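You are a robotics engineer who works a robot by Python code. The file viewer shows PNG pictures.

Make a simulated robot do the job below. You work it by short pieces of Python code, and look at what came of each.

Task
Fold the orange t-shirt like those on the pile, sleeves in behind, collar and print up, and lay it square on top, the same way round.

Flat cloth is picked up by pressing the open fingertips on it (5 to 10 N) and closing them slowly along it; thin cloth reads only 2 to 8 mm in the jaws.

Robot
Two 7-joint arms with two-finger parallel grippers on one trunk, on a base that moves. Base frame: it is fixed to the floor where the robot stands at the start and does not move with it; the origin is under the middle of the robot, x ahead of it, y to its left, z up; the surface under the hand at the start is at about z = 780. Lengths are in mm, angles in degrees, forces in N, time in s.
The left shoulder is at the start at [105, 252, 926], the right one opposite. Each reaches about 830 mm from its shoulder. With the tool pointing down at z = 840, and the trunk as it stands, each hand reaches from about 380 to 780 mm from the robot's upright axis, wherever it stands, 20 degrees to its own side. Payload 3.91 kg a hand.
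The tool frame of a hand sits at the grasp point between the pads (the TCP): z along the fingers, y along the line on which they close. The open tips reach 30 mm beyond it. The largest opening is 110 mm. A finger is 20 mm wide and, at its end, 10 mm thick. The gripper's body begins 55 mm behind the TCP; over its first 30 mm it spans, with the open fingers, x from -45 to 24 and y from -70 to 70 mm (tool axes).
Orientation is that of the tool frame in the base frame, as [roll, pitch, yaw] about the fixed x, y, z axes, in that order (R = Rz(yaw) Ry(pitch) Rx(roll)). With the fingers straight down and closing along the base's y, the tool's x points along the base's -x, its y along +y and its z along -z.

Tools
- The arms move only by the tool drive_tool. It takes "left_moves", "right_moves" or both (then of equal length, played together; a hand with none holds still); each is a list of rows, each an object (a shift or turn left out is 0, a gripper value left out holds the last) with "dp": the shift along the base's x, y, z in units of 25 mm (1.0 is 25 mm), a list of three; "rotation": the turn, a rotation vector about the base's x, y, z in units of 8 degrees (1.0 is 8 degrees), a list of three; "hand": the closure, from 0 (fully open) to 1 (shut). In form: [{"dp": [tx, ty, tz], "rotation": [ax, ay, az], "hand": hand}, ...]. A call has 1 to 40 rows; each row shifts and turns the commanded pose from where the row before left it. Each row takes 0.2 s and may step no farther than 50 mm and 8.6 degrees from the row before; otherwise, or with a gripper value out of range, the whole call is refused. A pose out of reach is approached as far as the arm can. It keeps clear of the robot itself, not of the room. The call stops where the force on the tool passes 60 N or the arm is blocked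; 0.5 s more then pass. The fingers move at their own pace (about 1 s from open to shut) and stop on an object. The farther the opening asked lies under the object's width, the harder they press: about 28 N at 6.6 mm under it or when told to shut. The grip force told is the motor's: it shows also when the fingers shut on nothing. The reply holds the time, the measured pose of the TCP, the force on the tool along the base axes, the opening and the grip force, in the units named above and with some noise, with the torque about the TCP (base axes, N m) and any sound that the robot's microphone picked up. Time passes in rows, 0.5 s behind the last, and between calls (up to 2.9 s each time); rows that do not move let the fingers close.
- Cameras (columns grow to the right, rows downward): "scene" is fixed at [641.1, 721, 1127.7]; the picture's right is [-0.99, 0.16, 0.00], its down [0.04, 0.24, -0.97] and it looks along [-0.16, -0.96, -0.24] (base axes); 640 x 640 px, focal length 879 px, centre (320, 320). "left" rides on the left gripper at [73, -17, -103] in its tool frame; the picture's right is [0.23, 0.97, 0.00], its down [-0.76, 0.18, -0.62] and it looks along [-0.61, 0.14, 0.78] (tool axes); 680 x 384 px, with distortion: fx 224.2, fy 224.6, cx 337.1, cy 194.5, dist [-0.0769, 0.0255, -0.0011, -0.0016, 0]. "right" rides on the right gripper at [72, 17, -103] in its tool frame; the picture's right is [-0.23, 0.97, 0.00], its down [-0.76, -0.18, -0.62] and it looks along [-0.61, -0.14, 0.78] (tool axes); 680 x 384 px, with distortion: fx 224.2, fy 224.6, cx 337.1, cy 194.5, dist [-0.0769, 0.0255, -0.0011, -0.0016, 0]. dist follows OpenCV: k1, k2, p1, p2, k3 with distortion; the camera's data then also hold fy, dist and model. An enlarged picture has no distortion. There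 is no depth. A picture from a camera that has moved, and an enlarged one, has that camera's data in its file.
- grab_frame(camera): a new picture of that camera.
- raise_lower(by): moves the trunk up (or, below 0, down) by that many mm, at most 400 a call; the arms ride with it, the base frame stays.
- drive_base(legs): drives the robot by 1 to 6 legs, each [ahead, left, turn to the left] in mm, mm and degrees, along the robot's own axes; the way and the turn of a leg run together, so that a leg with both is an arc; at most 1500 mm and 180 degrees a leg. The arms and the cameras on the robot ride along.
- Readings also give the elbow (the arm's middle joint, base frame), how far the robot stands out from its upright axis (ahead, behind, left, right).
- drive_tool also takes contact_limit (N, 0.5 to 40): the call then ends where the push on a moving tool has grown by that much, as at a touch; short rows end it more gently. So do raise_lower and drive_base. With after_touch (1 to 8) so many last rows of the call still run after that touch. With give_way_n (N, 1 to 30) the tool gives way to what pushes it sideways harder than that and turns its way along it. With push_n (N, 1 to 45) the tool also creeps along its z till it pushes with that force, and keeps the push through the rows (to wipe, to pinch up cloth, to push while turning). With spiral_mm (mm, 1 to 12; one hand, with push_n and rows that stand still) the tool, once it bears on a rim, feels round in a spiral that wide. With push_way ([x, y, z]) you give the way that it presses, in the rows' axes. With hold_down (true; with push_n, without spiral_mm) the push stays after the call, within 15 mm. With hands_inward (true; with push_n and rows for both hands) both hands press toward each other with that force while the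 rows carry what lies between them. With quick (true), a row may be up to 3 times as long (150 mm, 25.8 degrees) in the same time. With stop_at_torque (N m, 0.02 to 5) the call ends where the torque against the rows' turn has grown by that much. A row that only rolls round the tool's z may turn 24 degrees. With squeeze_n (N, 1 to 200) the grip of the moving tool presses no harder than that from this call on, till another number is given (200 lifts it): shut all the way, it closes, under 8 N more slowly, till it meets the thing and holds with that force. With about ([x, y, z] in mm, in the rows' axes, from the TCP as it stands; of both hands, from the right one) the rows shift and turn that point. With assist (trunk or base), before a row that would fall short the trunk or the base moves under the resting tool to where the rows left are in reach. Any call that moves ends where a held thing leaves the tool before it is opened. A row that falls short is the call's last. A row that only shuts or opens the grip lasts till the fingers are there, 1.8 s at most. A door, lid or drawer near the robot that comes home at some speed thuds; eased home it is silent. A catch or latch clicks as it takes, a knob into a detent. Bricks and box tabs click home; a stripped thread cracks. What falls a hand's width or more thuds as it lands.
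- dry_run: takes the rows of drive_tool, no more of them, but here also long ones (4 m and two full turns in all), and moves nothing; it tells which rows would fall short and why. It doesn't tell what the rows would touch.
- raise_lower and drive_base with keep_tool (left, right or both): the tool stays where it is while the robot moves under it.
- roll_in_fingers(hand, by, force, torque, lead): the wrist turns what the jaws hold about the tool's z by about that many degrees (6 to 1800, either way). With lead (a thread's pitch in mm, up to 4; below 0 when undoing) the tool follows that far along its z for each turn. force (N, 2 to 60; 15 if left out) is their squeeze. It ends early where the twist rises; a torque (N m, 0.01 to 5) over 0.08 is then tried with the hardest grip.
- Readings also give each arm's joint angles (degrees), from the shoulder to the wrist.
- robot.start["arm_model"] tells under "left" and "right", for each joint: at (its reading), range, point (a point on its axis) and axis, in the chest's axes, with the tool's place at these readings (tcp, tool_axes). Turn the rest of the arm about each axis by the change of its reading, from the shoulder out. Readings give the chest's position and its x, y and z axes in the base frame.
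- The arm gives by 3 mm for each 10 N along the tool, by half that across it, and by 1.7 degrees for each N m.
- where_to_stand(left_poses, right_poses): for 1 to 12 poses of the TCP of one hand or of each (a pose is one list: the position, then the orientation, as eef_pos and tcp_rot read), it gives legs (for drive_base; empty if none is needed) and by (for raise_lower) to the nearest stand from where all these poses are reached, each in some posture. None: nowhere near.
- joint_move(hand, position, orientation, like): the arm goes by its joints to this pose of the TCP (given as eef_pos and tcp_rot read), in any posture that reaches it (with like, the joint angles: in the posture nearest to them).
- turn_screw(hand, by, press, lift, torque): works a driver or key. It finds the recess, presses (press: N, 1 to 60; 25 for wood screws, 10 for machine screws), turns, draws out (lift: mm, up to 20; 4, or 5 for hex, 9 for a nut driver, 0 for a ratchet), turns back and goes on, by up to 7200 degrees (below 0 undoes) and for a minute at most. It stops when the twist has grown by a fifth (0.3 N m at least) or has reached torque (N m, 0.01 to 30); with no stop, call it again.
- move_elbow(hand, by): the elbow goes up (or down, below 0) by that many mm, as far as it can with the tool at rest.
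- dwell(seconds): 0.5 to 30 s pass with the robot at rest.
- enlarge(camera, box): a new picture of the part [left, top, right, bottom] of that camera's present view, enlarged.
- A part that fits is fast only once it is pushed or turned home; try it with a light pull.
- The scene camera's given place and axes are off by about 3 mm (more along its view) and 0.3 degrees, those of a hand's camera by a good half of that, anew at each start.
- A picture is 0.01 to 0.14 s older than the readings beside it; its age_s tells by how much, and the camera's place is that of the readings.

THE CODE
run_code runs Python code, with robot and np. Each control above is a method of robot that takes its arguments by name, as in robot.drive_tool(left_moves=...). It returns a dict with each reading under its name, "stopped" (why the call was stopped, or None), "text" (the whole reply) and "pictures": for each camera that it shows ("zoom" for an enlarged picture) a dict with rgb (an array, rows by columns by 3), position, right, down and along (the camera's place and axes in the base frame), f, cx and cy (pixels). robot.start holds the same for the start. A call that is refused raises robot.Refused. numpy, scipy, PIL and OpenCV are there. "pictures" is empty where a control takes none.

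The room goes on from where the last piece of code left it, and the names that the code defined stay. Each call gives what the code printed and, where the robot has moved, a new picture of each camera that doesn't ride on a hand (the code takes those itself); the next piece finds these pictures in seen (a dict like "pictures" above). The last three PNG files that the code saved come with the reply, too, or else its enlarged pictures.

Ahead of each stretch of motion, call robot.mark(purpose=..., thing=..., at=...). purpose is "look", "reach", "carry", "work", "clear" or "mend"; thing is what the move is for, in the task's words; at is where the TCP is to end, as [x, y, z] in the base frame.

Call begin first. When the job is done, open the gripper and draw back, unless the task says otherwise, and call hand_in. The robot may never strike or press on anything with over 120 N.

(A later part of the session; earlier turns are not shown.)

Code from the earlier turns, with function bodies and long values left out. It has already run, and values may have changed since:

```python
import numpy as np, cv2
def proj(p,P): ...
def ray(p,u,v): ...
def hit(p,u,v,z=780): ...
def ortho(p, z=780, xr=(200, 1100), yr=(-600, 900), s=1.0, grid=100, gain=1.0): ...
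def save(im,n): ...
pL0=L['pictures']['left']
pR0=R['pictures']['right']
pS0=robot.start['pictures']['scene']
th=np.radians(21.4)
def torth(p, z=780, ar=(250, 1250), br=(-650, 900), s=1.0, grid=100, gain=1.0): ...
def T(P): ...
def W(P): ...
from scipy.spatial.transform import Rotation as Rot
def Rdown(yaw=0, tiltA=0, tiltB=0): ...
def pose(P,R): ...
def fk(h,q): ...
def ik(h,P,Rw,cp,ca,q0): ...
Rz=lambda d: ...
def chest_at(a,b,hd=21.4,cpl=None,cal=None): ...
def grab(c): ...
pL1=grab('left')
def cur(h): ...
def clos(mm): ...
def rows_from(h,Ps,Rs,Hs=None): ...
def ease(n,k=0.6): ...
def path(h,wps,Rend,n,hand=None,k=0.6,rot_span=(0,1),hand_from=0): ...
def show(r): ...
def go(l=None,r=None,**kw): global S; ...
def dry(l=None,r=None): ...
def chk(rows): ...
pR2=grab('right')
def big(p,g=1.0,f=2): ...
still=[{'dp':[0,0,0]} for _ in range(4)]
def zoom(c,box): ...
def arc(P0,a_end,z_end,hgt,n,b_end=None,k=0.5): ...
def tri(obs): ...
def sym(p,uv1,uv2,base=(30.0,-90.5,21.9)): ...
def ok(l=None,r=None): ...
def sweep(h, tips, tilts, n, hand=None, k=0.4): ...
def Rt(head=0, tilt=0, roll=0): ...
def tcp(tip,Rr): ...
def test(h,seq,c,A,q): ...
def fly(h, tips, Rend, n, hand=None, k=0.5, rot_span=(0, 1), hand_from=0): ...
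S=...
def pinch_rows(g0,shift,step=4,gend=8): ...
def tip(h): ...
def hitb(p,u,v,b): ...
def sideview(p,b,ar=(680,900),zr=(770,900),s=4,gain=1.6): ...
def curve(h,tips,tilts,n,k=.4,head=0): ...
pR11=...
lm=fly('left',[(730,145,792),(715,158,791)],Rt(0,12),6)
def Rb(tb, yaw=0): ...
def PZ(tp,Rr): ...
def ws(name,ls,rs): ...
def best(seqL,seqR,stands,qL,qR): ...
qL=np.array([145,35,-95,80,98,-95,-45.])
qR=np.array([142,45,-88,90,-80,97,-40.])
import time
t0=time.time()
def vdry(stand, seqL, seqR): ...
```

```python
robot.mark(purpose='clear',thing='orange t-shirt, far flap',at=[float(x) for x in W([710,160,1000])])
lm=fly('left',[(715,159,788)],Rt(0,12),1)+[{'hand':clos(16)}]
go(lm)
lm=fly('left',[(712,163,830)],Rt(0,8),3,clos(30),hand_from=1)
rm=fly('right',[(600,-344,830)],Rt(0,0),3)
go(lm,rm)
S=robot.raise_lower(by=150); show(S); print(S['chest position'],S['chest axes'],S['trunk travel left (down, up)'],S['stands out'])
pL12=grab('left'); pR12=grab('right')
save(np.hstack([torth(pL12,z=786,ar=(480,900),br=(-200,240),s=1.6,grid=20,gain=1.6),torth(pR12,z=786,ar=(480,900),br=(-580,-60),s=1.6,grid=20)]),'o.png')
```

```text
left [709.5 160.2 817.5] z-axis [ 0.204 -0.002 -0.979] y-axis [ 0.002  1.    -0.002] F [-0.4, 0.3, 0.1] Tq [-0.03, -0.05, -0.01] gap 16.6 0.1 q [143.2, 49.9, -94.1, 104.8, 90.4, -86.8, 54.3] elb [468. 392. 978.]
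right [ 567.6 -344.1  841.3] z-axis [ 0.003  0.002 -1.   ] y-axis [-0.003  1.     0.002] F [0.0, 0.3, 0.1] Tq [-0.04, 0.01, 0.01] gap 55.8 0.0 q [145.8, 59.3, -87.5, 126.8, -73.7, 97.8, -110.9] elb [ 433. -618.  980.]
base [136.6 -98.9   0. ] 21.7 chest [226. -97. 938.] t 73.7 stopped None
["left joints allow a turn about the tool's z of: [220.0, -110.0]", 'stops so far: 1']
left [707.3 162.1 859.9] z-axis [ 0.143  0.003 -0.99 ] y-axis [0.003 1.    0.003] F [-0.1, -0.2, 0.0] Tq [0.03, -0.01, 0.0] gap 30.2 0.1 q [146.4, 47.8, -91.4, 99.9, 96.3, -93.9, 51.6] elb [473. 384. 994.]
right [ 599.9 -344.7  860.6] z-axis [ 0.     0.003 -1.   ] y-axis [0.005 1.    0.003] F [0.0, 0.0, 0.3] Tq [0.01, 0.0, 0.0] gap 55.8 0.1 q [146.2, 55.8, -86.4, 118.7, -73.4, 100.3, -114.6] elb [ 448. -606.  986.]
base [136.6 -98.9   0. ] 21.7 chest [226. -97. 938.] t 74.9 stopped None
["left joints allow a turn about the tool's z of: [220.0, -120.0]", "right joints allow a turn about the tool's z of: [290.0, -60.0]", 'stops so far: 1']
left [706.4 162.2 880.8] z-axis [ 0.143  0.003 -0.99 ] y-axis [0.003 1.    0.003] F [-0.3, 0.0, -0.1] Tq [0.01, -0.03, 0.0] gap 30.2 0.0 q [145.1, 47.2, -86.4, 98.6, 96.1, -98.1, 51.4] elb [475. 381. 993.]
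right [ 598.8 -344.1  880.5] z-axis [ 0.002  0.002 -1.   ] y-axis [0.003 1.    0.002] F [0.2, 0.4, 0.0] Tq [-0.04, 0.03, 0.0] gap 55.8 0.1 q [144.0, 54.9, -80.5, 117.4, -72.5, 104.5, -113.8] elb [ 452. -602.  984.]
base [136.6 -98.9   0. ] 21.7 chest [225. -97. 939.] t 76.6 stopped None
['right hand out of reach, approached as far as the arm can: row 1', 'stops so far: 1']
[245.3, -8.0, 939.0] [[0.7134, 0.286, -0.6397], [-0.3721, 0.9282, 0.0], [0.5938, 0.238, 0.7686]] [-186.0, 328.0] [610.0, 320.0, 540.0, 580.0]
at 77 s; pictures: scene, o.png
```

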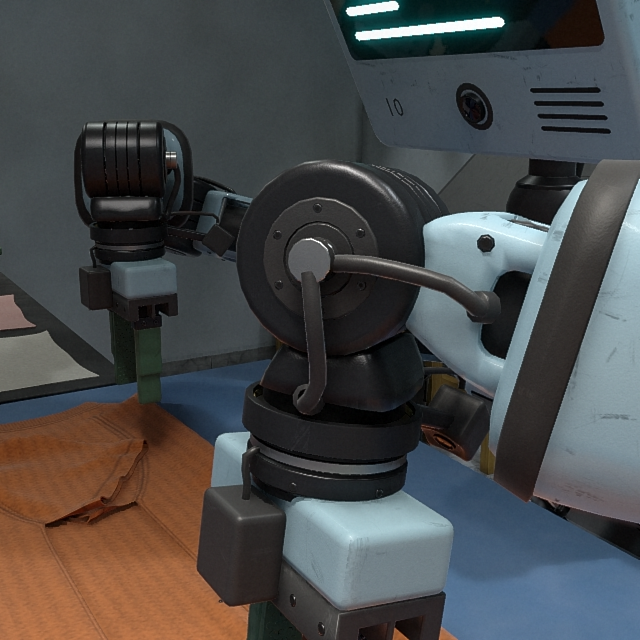

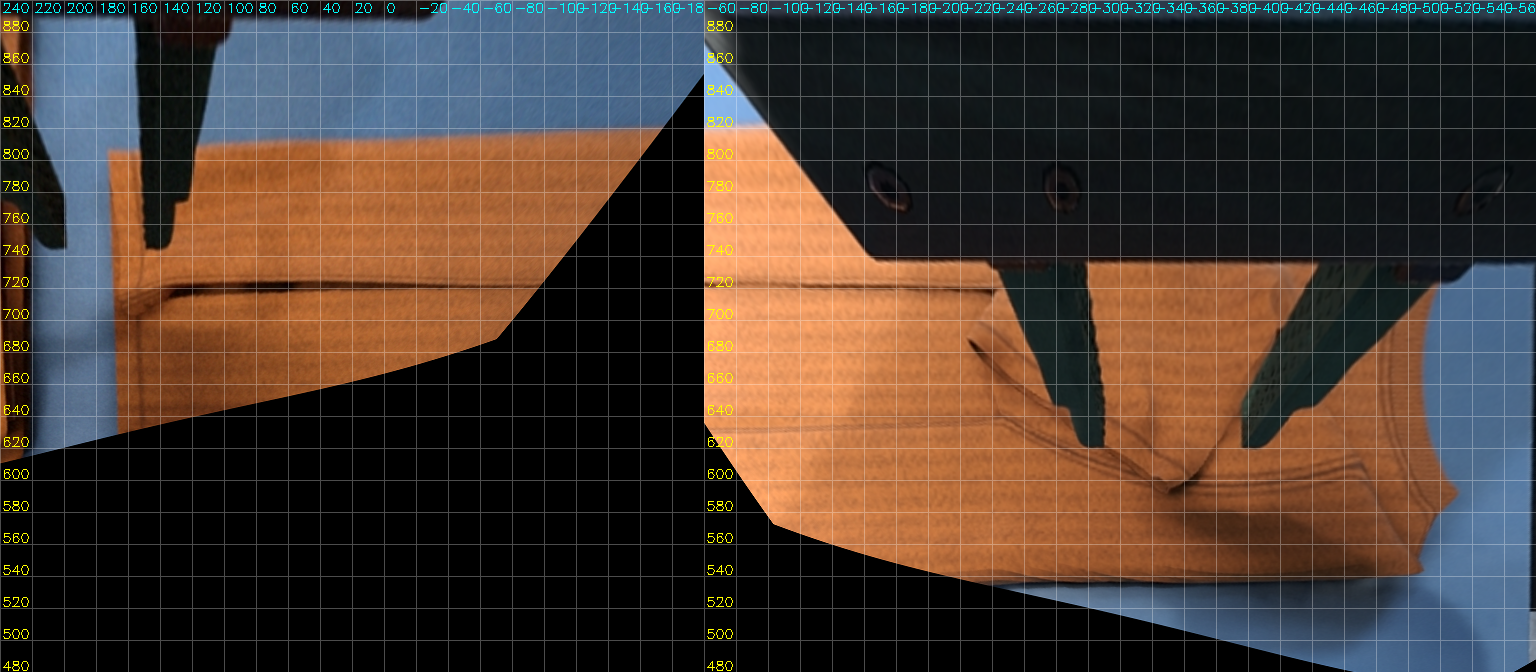

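```python
print(S['text'])
z=[{'dp':[0,0,2]} for _ in range(6)]
print(robot.dry_run(left_moves=z,right_moves=z)['text'])
print(robot.dry_run(right_moves=z)['text'])
print(robot.dry_run(left_moves=z)['text'])
```

```text
clock: 76.6
left_eef_pos: [598.5, 408.8, 880.8]
left_tcp_rot: [179.8, 8.2, -158.8]
left_ft_force: [-0.3, 0.0, -0.1]
left_ft_torque: [0.01, -0.03, 0.0]
left_finger_gap: 30.2
left_grasp_force: 0.0
left_joint angles: [145.1, 47.2, -86.4, 98.6, 96.1, -98.1, 51.4]
left_elbow: [303.8, 527.8, 992.7]
right_eef_pos: [683.1, -101.9, 880.5]
right_tcp_rot: [179.9, 0.1, -158.8]
right_ft_force: [0.2, 0.4, 0.0]
right_ft_torque: [-0.04, 0.03, 0.0]
right_finger_gap: 55.8
right_grasp_force: 0.1
right_joint angles: [144.0, 54.9, -80.5, 117.4, -72.5, 104.5, -113.8]
right_elbow: [640.9, -395.8, 984.0]
right hand out of reach, approached as far as the arm can: row 1
trunk travel left (down, up): [-186.0, 328.0]
robot x, y, heading: [163.3, -42.2, 21.7]
stands out: [610.0, 320.0, 540.0, 580.0]
chest position: [245.3, -8.0, 939.0]
chest axes: [[0.7134, 0.286, -0.6397], [-0.3721, 0.9282, 0.0], [0.5938, 0.238, 0.7686]]
stops so far: 1
left hand would fall short: row 5, 6 (row 5: joint 1, 6 at its end (1 is at the shoulder); short by 30.0 mm and 0.0 degrees; the last pose is in reach with the trunk moved by 100.0 mm; with assist the robot looks for a place from which the rows are in reach)
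right hand would fall short: row 4, 5, 6 (row 4: joint 1, 6 at its end (1 is at the shoulder); short by 34.0 mm and 0.0 degrees; the last pose is in reach with the trunk moved by 50.0 mm; with assist the robot looks for a place from which the rows are in reach)
right hand would fall short: row 4, 5, 6 (row 4: joint 1, 6 at its end (1 is at the shoulder); short by 34.0 mm and 0.0 degrees; the last pose is in reach with the trunk moved by 50.0 mm; with assist the robot looks for a place from which the rows are in reach)
left hand would fall short: row 5, 6 (row 5: joint 1, 6 at its end (1 is at the shoulder); short by 30.0 mm and 0.0 degrees; the last pose is in reach with the trunk moved by 100.0 mm; with assist the robot looks for a place from which the rows are in reach)
at 77 s; pictures: scene
```

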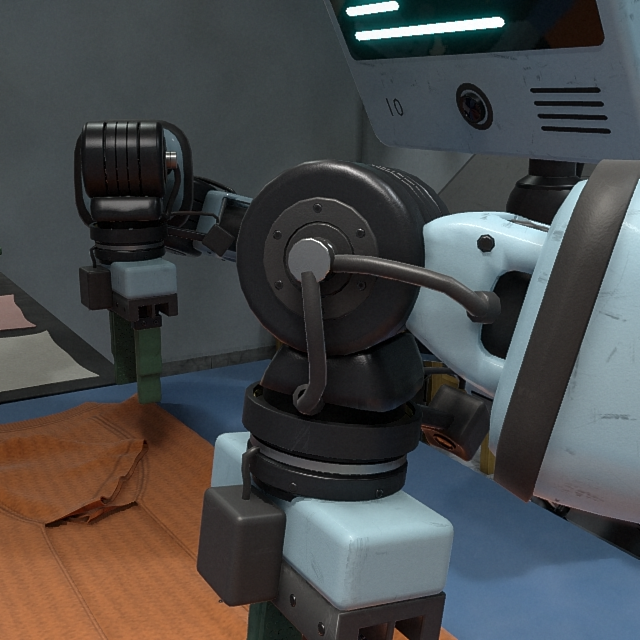

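```python
robot.mark(purpose='reach',thing='orange t-shirt, hem corners',at=[float(x) for x in W([572,174,815])])
S=robot.raise_lower(by=120,keep_tool='both'); show(S); print(S['chest position'],S['chest axes'],S['trunk travel left (down, up)'],S['stands out'])
```

```text
left [707.2 162.4 879.9] z-axis [ 0.143  0.005 -0.99 ] y-axis [0.003 1.    0.005] F [-0.2, 0.0, -0.1] Tq [-0.01, -0.02, 0.0] gap 30.2 0.0 q [128.9, 46.7, -94.2, 97.5, 87.4, -84.5, 50.4] elb [ 461.  378. 1069.]
right [ 599.2 -344.3  879.3] z-axis [-0. -0. -1.] y-axis [ 0.003  1.    -0.   ] F [0.1, 0.6, 0.2] Tq [-0.06, 0.02, 0.01] gap 55.8 0.1 q [127.1, 55.3, -90.4, 117.8, -86.8, 91.3, -116.8] elb [ 433. -603. 1060.]
base [136.6 -98.9   0. ] 21.7 chest [ 199.  -97. 1057.] t 79.1 stopped None
['stops so far: 1']
[220.4, -17.9, 1056.7] [[0.7766, 0.3113, -0.5478], [-0.3721, 0.9282, 0.0], [0.5084, 0.2038, 0.8366]] [-306.0, 208.0] [610.0, 310.0, 540.0, 570.0]
at 79 s; pictures: scene
```

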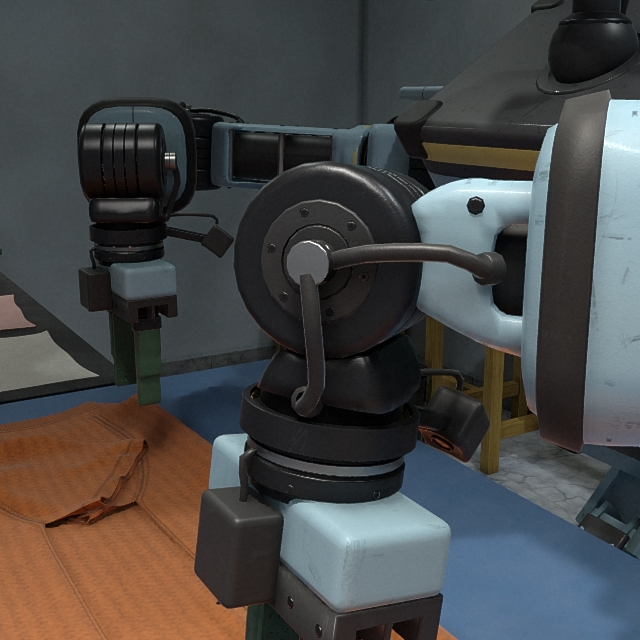

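```python
import re
def vrows(stand,h,seq):
    b0=T(list(S['robot x, y, heading'][:2])+[0]); h0=S['robot x, y, heading'][2]-21.4
    Q=Rot.from_euler('z',h0-stand[2],degrees=True)
    Ps=[b0+Q.apply(tcp(tp,Rr)-np.array([stand[0],stand[1],0])) for tp,Rr in seq]
    return rows_from(h,Ps,[Q*Rr for tp,Rr in seq])
def vd(stand,seqL,seqR):
    t=robot.dry_run(left_moves=vrows(stand,'left',seqL),right_moves=vrows(stand,'right',seqR))['text']
    if t.startswith('every'): return 'OK'
    return ' | '.join(l[0]+':'+re.search(r'short: (row [\d, ]+)\(row \d+: ([^;]*);( short by [\d.]+)?',l).group(0)[7:].replace('the arm would meet','meet').replace(' (1 is at the shoulder)','') for l in t.split('\n') if 'short:' in l)
def hemseq(a,t0=-26,t1=32):
    return [((a,150,860),Rb(t0)),((a,158,788),Rb(t0)),((a,110,890),Rb(t0)),((a,40,985),Rb(t0+8)),((a,20,985),Rb(t1-22)),((a,-20,900),Rb(t1-8)),((a,-60,812),Rb(t1))]
t0=time.time()
for hd in(-15,-30):
  for ab in(130,190):
    for bb in(100,200,300,400):
        print(hd,ab,bb,vd((ab,bb,hd),hemseq(772),hemseq(572)))
print(time.time()-t0)
```

```text
-15 130 100 l:row 6, 7 (row 6: meet the robot's body; short by 62.0 | r:row 1, 2, 3, 4 (row 1: meet the robot's body; short by 85.0
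-15 130 200 l:row 5, 6, 7 (row 5: the arm is stretched; short by 21.0
-15 130 300 l:row 4, 5, 6, 7 (row 4: the arm is stretched; short by 43.0
-15 130 400 l:row 3, 4, 5, 6, 7 (row 3: meet the robot's body; short by 42.0
-15 190 100 l:row 7 (row 7: meet the robot's body; short by 100.0 | r:row 1, 2, 3, 4 (row 1: meet the robot's body; short by 84.0
-15 190 200 l:row 5, 6, 7 (row 5: meet the robot's body; short by 8.0
-15 190 300 l:row 5, 6, 7 (row 5: meet the robot's body; short by 34.0
-15 190 400 l:row 4, 5, 6, 7 (row 4: meet the robot's body; short by 94.0
-30 130 100 r:row 1, 2, 3, 4, 5 (row 1: meet the robot's body; short by 176.0
-30 130 200 l:row 6, 7 (row 6: the arm is stretched; short by 42.0 | r:row 1, 2, 3, 4 (row 1: meet the robot's body; short by 96.0
-30 130 300 l:row 5, 6, 7 (row 5: the arm is stretched; short by 18.0 | r:row 1, 2 (row 1: meet the robot's body; short by 21.0
-30 130 400 l:row 4, 5, 6, 7 (row 4: the arm is stretched; short by 33.0
-30 190 100 r:row 1, 2, 3, 4, 5 (row 1: meet the robot's body; short by 165.0
-30 190 200 l:row 7 (row 7: meet the robot's body; short by 73.0 | r:row 1, 2, 3, 4 (row 1: meet the robot's body; short by 79.0
-30 190 300 l:row 5, 6, 7 (row 5: the arm is stretched; short by 4.0
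-30 190 400 l:row 5, 6, 7 (row 5: meet the robot's body; short by 31.0
13.397330045700073
at 79 s; pictures: scene
```

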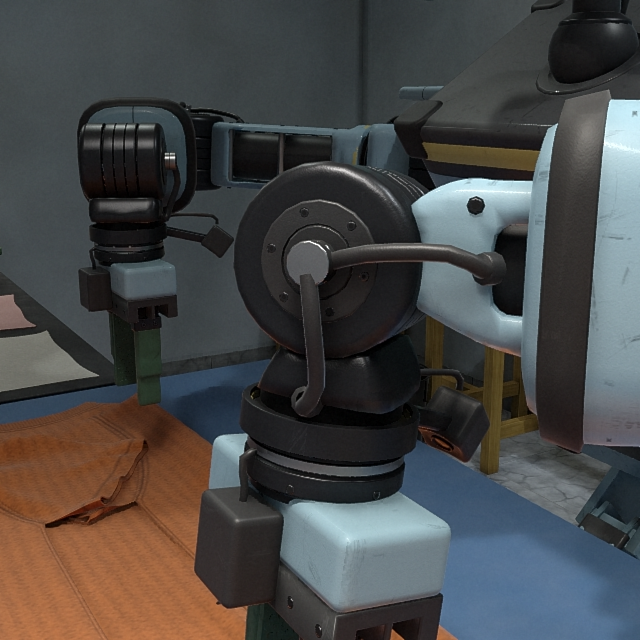

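```python
def basepose(): 
    b0=T(list(S['robot x, y, heading'][:2])+[0]); return b0[0],b0[1],S['robot x, y, heading'][2]-21.4
def here(stand,tp,Rr):
    a,b,h0=basepose(); Q=Rot.from_euler('z',h0-stand[2],degrees=True)
    return np.array([a,b,0])+Q.apply(np.array(tp,float)-np.array([stand[0],stand[1],0])), Q*Rr
def leg_to(stand):
    a,b,h0=basepose(); d=Rot.from_euler('z',-h0,degrees=True).apply([stand[0]-a,stand[1]-b,0]); dt=stand[2]-h0
    # constant-twist arc
    v=Rot.from_euler('z',-dt/2,degrees=True).apply(d)/np.sinc(dt/360)
    return [float(v[0]),float(v[1]),float(dt)],d
print(leg_to((0,0,0)), 'first leg check: asked [12,-98,21.4], got (28.8,-90.7,21.9); arc gives',Rot.from_euler('z',10.7,degrees=True).apply([12,-98,0])*np.sinc(21.4/360))
S1=(180,310,-30)
def hemseq2(a0,a1):
    return [((a0,150,880),Rb(-26)),((a0,149,788),Rb(-26)),((a1,149,788),Rb(-26)),((a1,110,890),Rb(-24)),((a1,40,985),Rb(-18)),((a1,40,985),Rb(0))]
print(vd(S1,hemseq2(782,767),hemseq2(560,575)))
tl,Rl=here(S1,(782,150,880),Rb(-26)); tr,Rr_=here(S1,(560,150,880),Rb(-26))
print(tl,tr,leg_to(S1))
lm=fly('left',[tl],Rl,13,clos(40)); rm=fly('right',[(tip('right')+tr)/2+[15,0,15],tr],Rr_,13,clos(40))
print(ok(lm,rm))
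```

```text
([-136.38444827825631, 99.23244056497127, -0.3000000000000007], array([-136.12403577,   99.58903998,    0.        ])) first leg check: asked [12,-98,21.4], got (28.8,-90.7,21.9); arc gives [ 29.81268473 -93.52222662   0.        ]
OK
[737.13215571  66.70740713 880.        ] [545.45834347 -45.29772536 880.        ] ([-63.62078418380945, 411.10411218384934, -30.3], array([ 45.49664562, 408.64231709,   0.        ]))
every row is in reach [(np.float64(9.0), np.float64(6.1)), (np.float64(31.1), np.float64(6.4))]
True
at 79 s; pictures: scene
```

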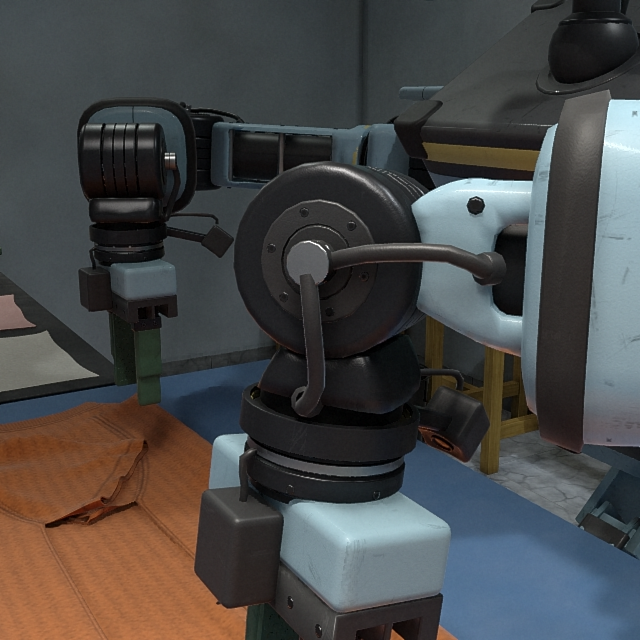

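```python
im=cv2.resize(pL1['rgb'][0:110,200:680],None,fx=3.2,fy=3.2,interpolation=cv2.INTER_CUBIC)
im2=cv2.resize(pL0['rgb'][100:230,0:130],None,fx=5,fy=5,interpolation=cv2.INTER_CUBIC)
im3=cv2.resize(pR0['rgb'][140:340,20:290],None,fx=3.25,fy=3.25,interpolation=cv2.INTER_CUBIC)
save(np.clip(im*1.8,0,255).astype(np.uint8),'a.png'); save(np.hstack([np.clip(im2*2.2,0,255).astype(np.uint8),im3[:650]]),'b.png')
print(T(pL1['position']))
```

```text
[ 316.57092782   65.07732062 1169.8       ]
at 79 s; pictures: a.png, b.png
```

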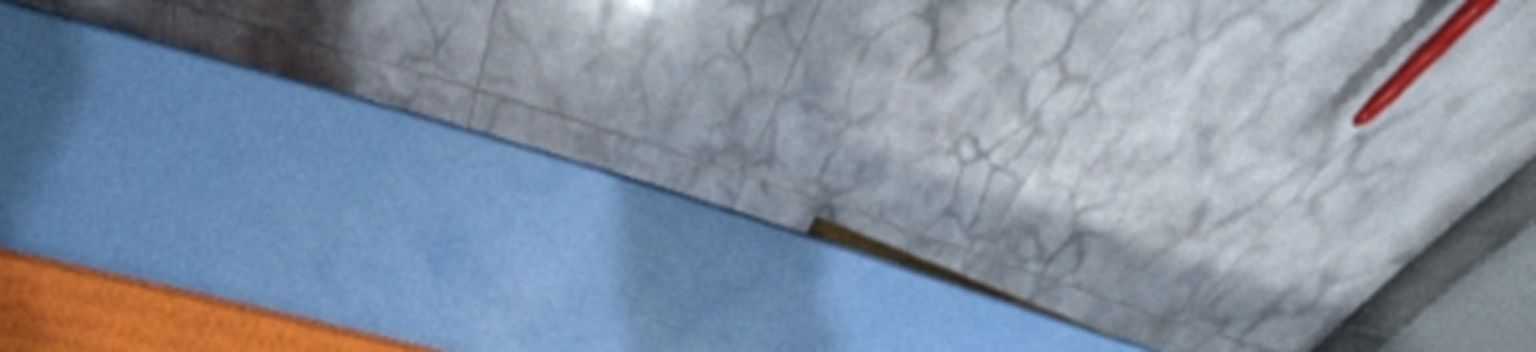

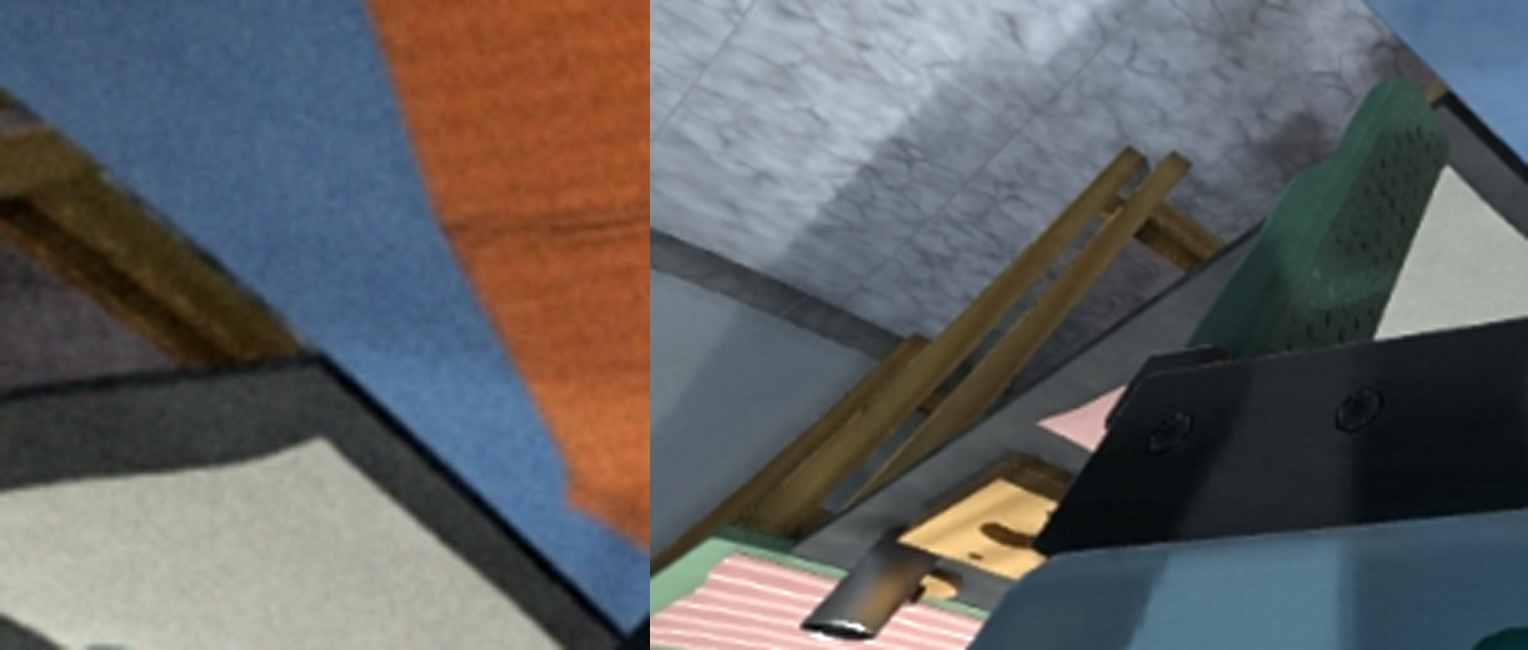

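```python
robot.mark(purpose='reach',thing='orange t-shirt, hem corners',at=[float(x) for x in W([560,162,815])])
go(lm,rm)
pL13=grab('left'); pR13=grab('right')
S=robot.drive_base(legs=[leg_to(S1)[0]]); show(S)
pL14=grab('left'); pR14=grab('right')
save(np.hstack([torth(pL14,z=785,ar=(480,880),br=(-100,240),s=2,grid=20,gain=1.6),torth(pR14,z=785,ar=(480,880),br=(-100,240),s=2,grid=20)]),'o.png')
save(np.vstack([big(pL14,1.6,1.6)[:450],big(pR14,1,1.6)[:450]]),'l.png')
```

```text
left [729.8  78.2 908. ] z-axis [ 0.222 -0.382 -0.897] y-axis [ 0.863  0.505 -0.002] F [-0.5, 0.2, 0.0] Tq [-0.03, -0.07, 0.04] gap 40.3 0.0 q [124.0, 44.4, -85.5, 95.5, 95.3, -69.1, -9.6] elb [ 470.  369. 1051.]
right [538.6 -33.3 908.7] z-axis [ 0.221 -0.377 -0.9  ] y-axis [ 0.863  0.506 -0.   ] F [0.4, -0.1, 0.4] Tq [0.04, 0.07, 0.0] gap 40.0 0.0 q [140.3, -9.3, -98.6, 94.6, -82.1, 102.3, -19.1] elb [ 527. -264. 1136.]
base [136.6 -98.9   0. ] 21.7 chest [ 199.  -97. 1056.] t 82.2 stopped None
["left joints allow a turn about the tool's z of: [160.0, -180.0]", "right joints allow a turn about the tool's z of: [10.0, -150.0]", 'stops so far: 1']
left [778.8 157.8 907.5] z-axis [-0.005 -0.44  -0.898] y-axis [ 1.    -0.008 -0.002] F [-0.8, 0.6, 0.1] Tq [-0.08, -0.1, 0.06] gap 40.3 0.1 q [124.0, 44.4, -85.5, 95.5, 95.3, -69.2, -9.4] elb [ 705.  540. 1051.]
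right [557.5 159.9 908. ] z-axis [-0.005 -0.437 -0.9  ] y-axis [ 1.    -0.008 -0.002] F [0.3, -0.2, 0.3] Tq [0.05, 0.04, -0.01] gap 40.0 0.1 q [132.5, -8.5, -92.0, 94.6, -89.1, 110.7, -18.5] elb [ 437.  -40. 1096.]
base [176.2 310.4   0. ] -9.0 chest [ 233.  280. 1056.] t 87.5 stopped None
['stops so far: 1']
at 87 s; pictures: scene, o.png, l.png
```

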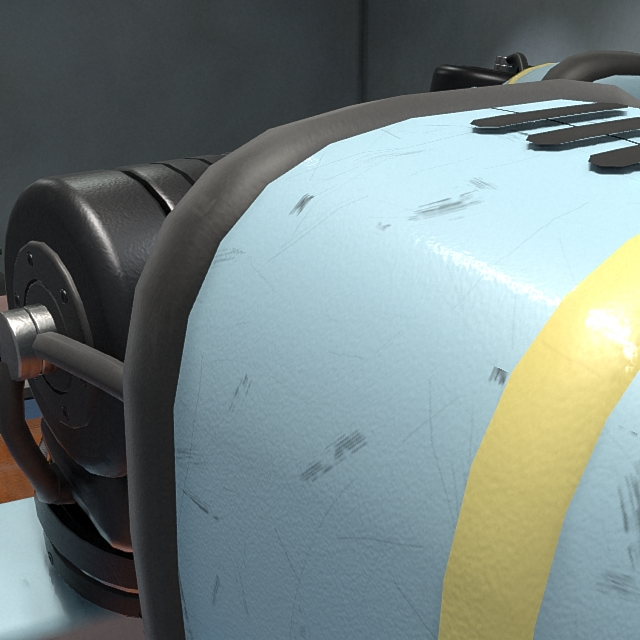

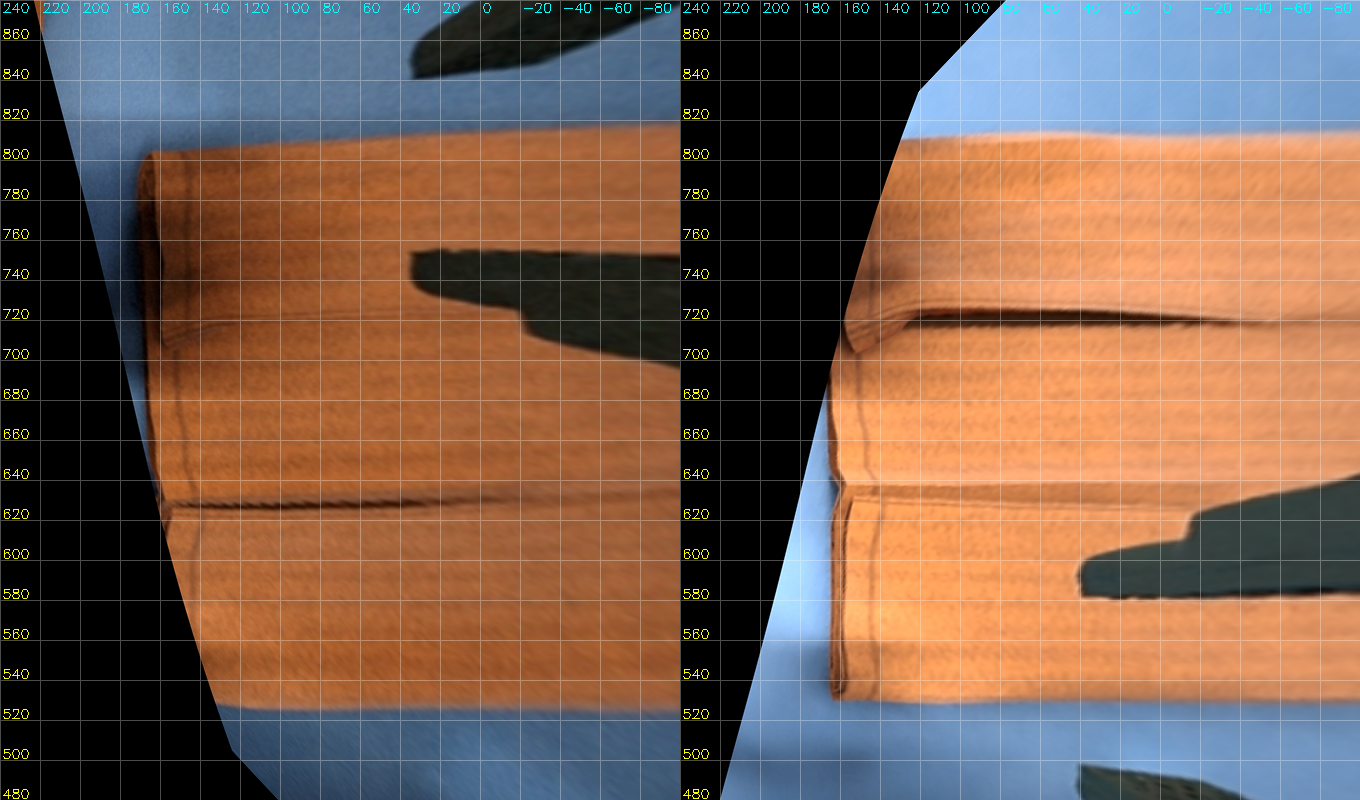

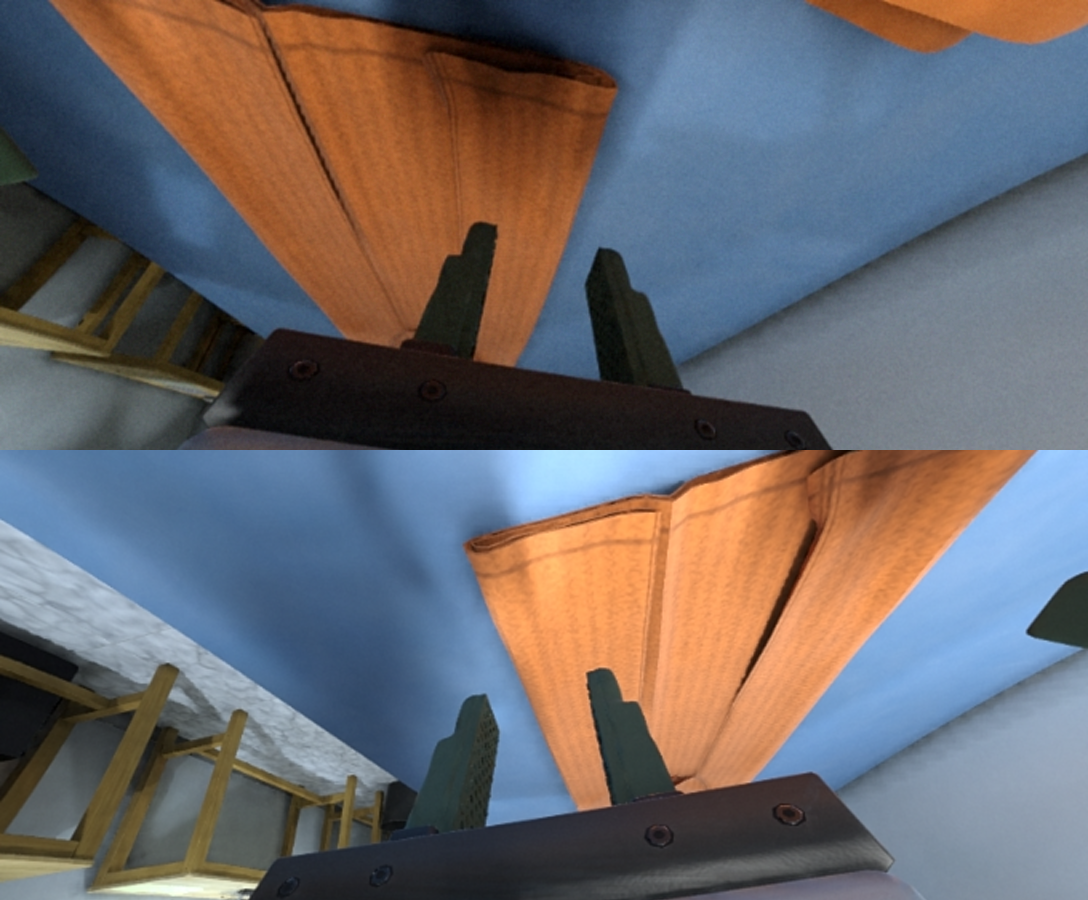

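```python
lm=fly('left',[(774,148,796)],Rb(-26),6,clos(40)); rm=fly('right',[(560,143,796)],Rb(-26),6,clos(40))
l2=[{'dp':list(W([-10,0,-8])/25)}]; r2=[{'dp':list(W([10,0,-8])/25)}]
if ok(lm+l2,rm+r2):
    go(lm,rm)
    go(still,still,push_n=7,push_way=[0,0,-1])
    a=zoom('left',[230,60,450,230]); b=zoom('right',[230,60,450,230])
    save(np.vstack([big(a,1.7,1.5),big(b,1,1.5)]),'z.png')
```

```text
every row is in reach [(np.float64(17.7), np.float64(0.1)), (np.float64(17.7), np.float64(0.1))]
left [774.2 161.4 823. ] z-axis [ 0.    -0.44  -0.898] y-axis [1. 0. 0.] F [-0.5, 0.3, 0.5] Tq [-0.02, -0.03, 0.05] gap 40.3 0.1 q [115.7, 45.0, -88.6, 96.7, 88.2, -61.0, -8.8] elb [ 703.  545. 1014.]
right [559.8 157.  822.7] z-axis [-0.001 -0.44  -0.898] y-axis [ 1.     0.001 -0.002] F [0.2, -0.1, 0.1] Tq [0.02, 0.02, 0.01] gap 40.0 0.0 q [130.7, -10.5, -105.4, 94.0, -91.3, 97.8, -17.4] elb [ 441.  -31. 1080.]
base [176.3 310.6   0. ] -9.0 chest [ 233.  280. 1057.] t 89.2 stopped None
["left joints allow a turn about the tool's z of: [160.0, -180.0]", "right joints allow a turn about the tool's z of: [190.0, -150.0]", 'stops so far: 1']
left [773.6 161.5 813.3] z-axis [ 0.    -0.44  -0.898] y-axis [1. 0. 0.] F [-0.1, 1.5, 3.5] Tq [-0.08, 0.02, 0.03] gap 40.3 0.0 q [114.7, 44.8, -88.8, 96.4, 87.5, -60.1, -9.0] elb [ 703.  544. 1009.]
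right [560.  157.  814.8] z-axis [ 0.001 -0.44  -0.898] y-axis [1.    0.002 0.   ] F [0.4, -0.1, 3.2] Tq [0.04, 0.02, 0.01] gap 39.6 0.0 q [129.9, -10.7, -106.1, 93.7, -92.1, 97.2, -17.2] elb [ 441.  -30. 1076.]
base [176.3 310.7   0. ] -9.0 chest [ 233.  280. 1057.] t 90.3 stopped None
["left joints allow a turn about the tool's z of: [160.0, -180.0]", "right joints allow a turn about the tool's z of: [190.0, -150.0]", 'stops so far: 1']
at 90 s; pictures: scene, z.png
```

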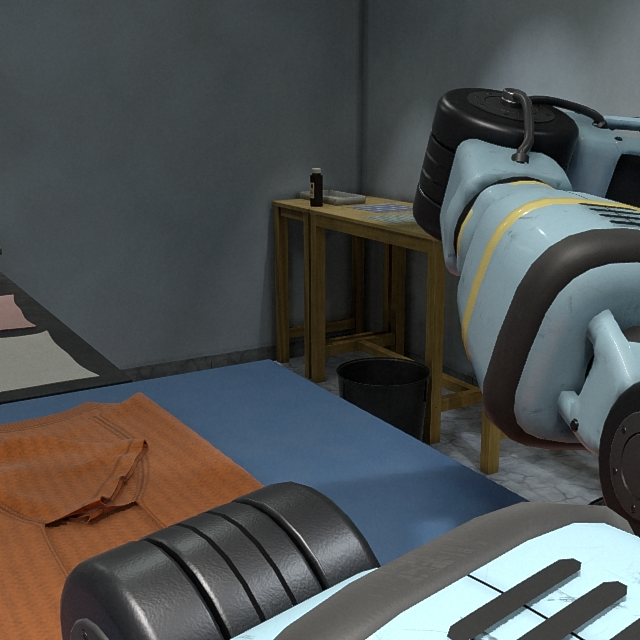

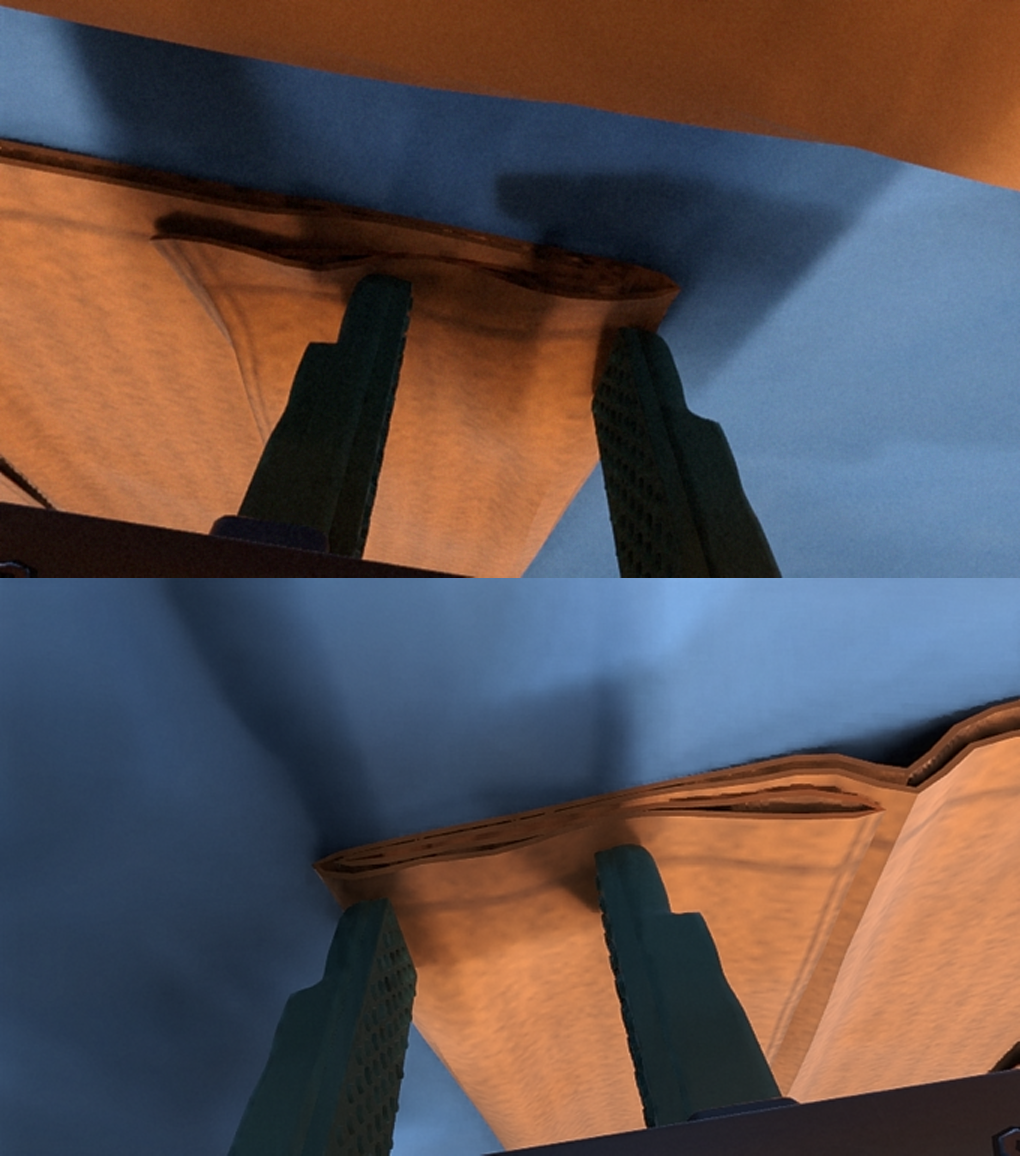

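```python
robot.mark(purpose='work',thing='orange t-shirt, pinch the hem corners',at=[float(x) for x in S['right_eef_pos']])
go(still[:3]+pinch_rows(40,[-11,0,0]),still[:3]+pinch_rows(40,[10,0,0]),push_n=8,push_way=[0,0,-1])
a=zoom('left',[230,60,450,230]); b=zoom('right',[230,60,450,230])
save(np.vstack([big(a,1.7,1.5),big(b,1,1.5)]),'z.png')
```

```text
left [763.6 161.4 813.2] z-axis [ 0.007 -0.443 -0.896] y-axis [1.    0.    0.008] F [1.8, 0.8, 8.0] Tq [-0.08, -0.1, 0.05] gap 8.3 3.8 q [114.4, 45.3, -88.8, 98.7, 85.8, -59.8, -6.8] elb [ 702.  546. 1008.]
right [568.4 157.6 813.5] z-axis [ 0.006 -0.44  -0.898] y-axis [1.    0.004 0.005] F [-1.6, -1.9, 10.2] Tq [-0.06, 0.04, 0.0] gap 8.6 4.0 q [129.6, -11.3, -106.3, 91.6, -92.5, 97.0, -18.7] elb [ 443.  -26. 1074.]
base [176.3 310.6   0. ] -9.0 chest [ 232.  281. 1057.] t 93.4 stopped None
["left joints allow a turn about the tool's z of: [160.0, -180.0]", "right joints allow a turn about the tool's z of: [190.0, -150.0]", 'stops so far: 1']
at 93 s; pictures: scene, z.png
```

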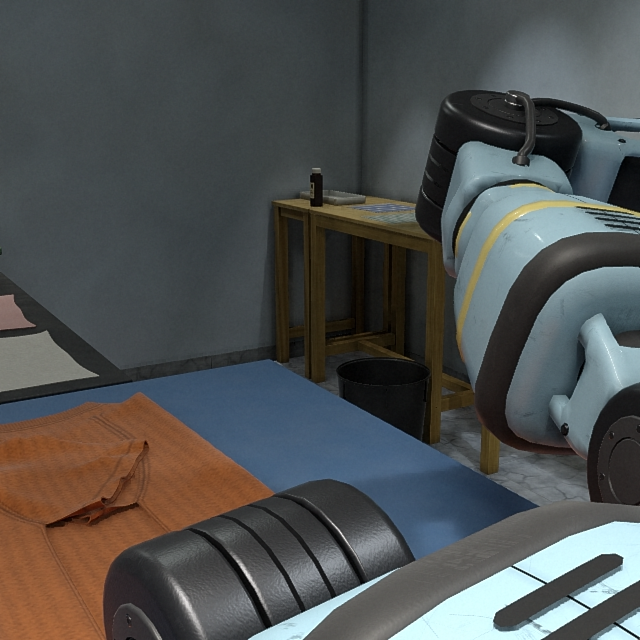

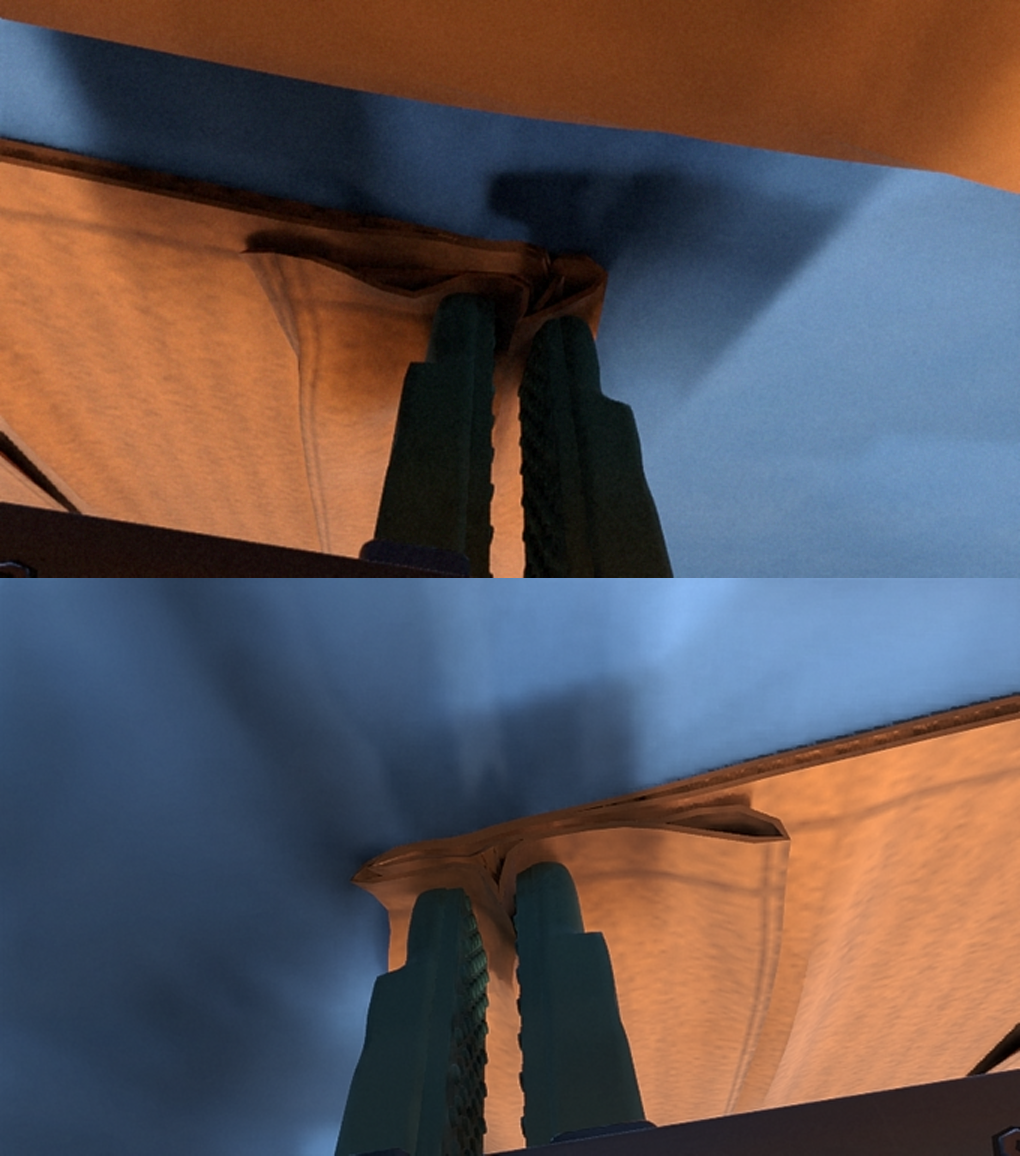

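```python
tl=tip('left'); tr=tip('right'); print(tl,tr)
def hp(t,da): return [t+[0,-12,40],t+[da,-50,120],t+[da,-115,205]]
lm=fly('left',hp(tl,-1),Rb(-16),12); rm=fly('right',hp(tr,1),Rb(-16),12)
if ok(lm,rm):
    robot.mark(purpose='work',thing='orange t-shirt, fold the hem up to the shoulders',at=[float(x) for x in W([570,-490,840])])
    go(lm,rm)
    save(np.vstack([big(grab('left'),1.6,1.6)[:450],big(grab('right'),1,1.6)[:450]]),'l.png')
```

```text
[763.85254835 148.10122589 786.30643115] [568.56201119 144.3767853  786.55954203]
every row is in reach [(np.float64(25.7), np.float64(1.1)), (np.float64(25.7), np.float64(1.1))]
left [ 762.2   41.8 1015. ] z-axis [-0.01  -0.274 -0.962] y-axis [ 1.    -0.001 -0.01 ] F [-0.5, 0.4, 0.3] Tq [-0.02, -0.05, 0.04] gap 4.0 23.3 q [135.8, 15.8, -82.9, 63.8, 99.7, -89.0, -9.7] elb [ 683.  380. 1117.]
right [ 571.2   36.5 1017.6] z-axis [-0.009 -0.277 -0.961] y-axis [ 1.    -0.002 -0.008] F [0.4, -0.1, -0.1] Tq [0.03, 0.04, 0.01] gap 2.9 19.6 q [147.5, 12.1, -91.6, 94.1, -76.0, 104.7, -39.7] elb [ 361. -134. 1178.]
base [176.3 310.6   0. ] -9.0 chest [ 234.  280. 1054.] t 96.2 stopped None
["left joints allow a turn about the tool's z of: [160.0, -180.0]", "right joints allow a turn about the tool's z of: [220.0, -130.0]", 'stops so far: 1']
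at 97 s; pictures: scene, l.png
```

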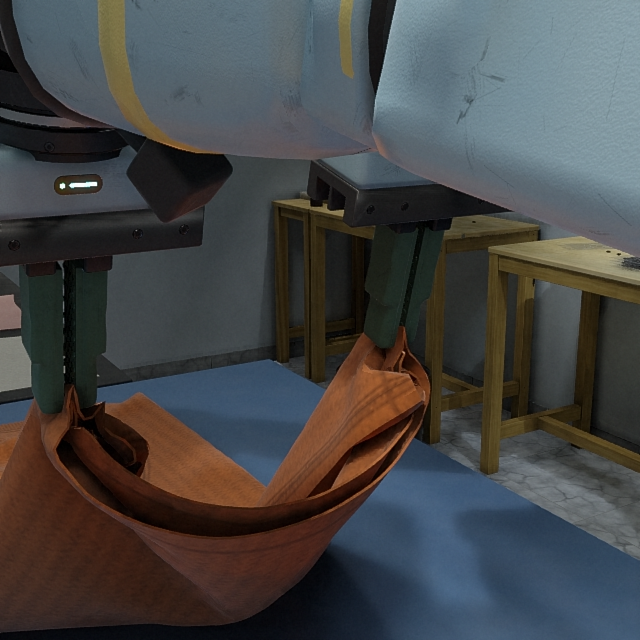

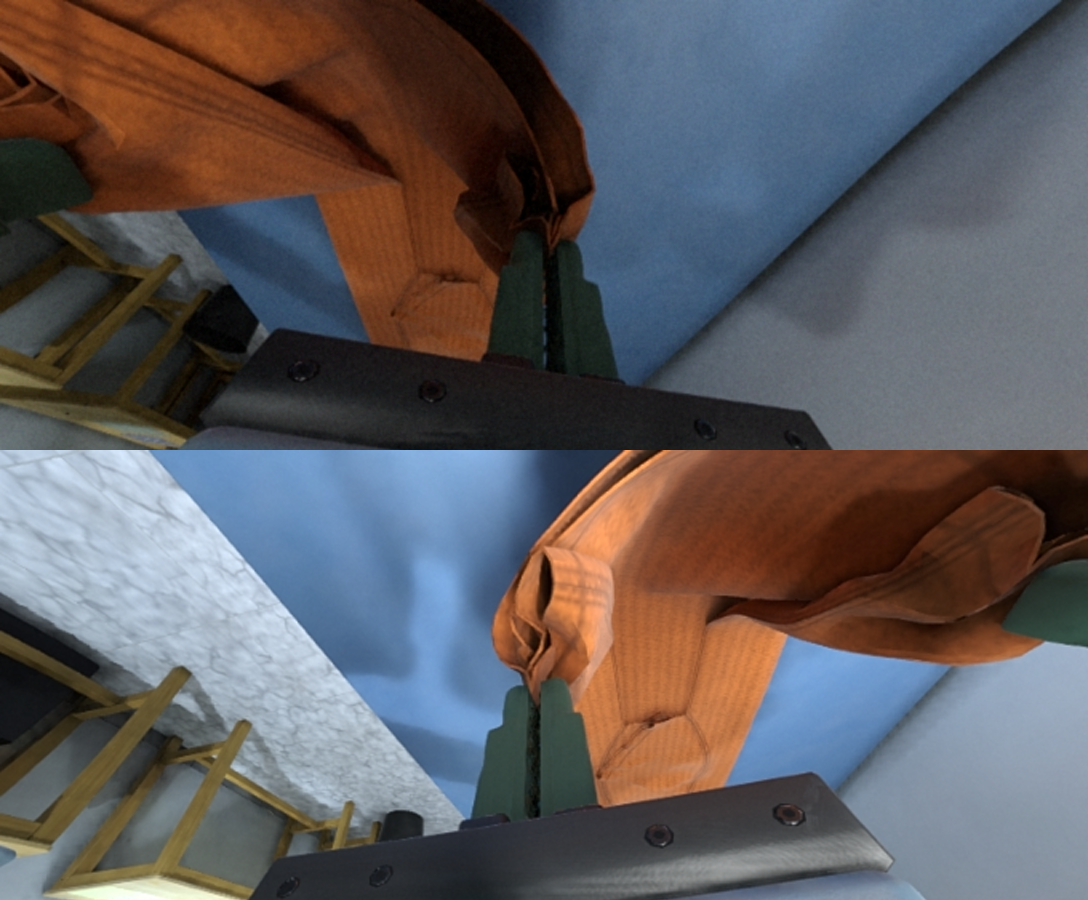

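```python
lm=fly('left',[(778,90,920),(785,133,840),(787,151,795)],Rb(-22),14); rm=fly('right',[(555,86,920),(548,128,840),(546,146,795)],Rb(-22),14)
if ok(lm,rm):
    robot.mark(purpose='mend',thing='orange t-shirt, lay the hem back for a deeper pinch',at=[float(x) for x in W([546,157,822])])
    go(lm,rm)
    save(np.vstack([big(grab('left'),1.6,1.6)[:450],big(grab('right'),1,1.6)[:450]]),'l.png')
```

```text
every row is in reach [(np.float64(21.1), np.float64(0.6)), (np.float64(21.3), np.float64(0.5))]
left [787.2 162.1 823.2] z-axis [-0.001 -0.37  -0.929] y-axis [ 1.    -0.002 -0.   ] F [-0.4, 0.1, 0.5] Tq [-0.09, -0.08, 0.04] gap 4.0 23.5 q [116.8, 42.5, -88.3, 92.2, 89.1, -66.1, -10.8] elb [ 706.  530. 1016.]
right [545.3 157.3 822.3] z-axis [ 0.002 -0.37  -0.929] y-axis [1.    0.001 0.002] F [0.2, -0.6, 1.1] Tq [0.05, -0.02, 0.03] gap 2.9 18.7 q [133.6, -7.9, -106.3, 99.1, -88.3, 91.9, -15.2] elb [ 436.  -45. 1095.]
base [176.3 310.6   0. ] -9.0 chest [ 233.  280. 1056.] t 100.2 stopped None
["left joints allow a turn about the tool's z of: [160.0, -180.0]", "right joints allow a turn about the tool's z of: [180.0, -150.0]", 'stops so far: 1']
at 100 s; pictures: scene, l.png
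```

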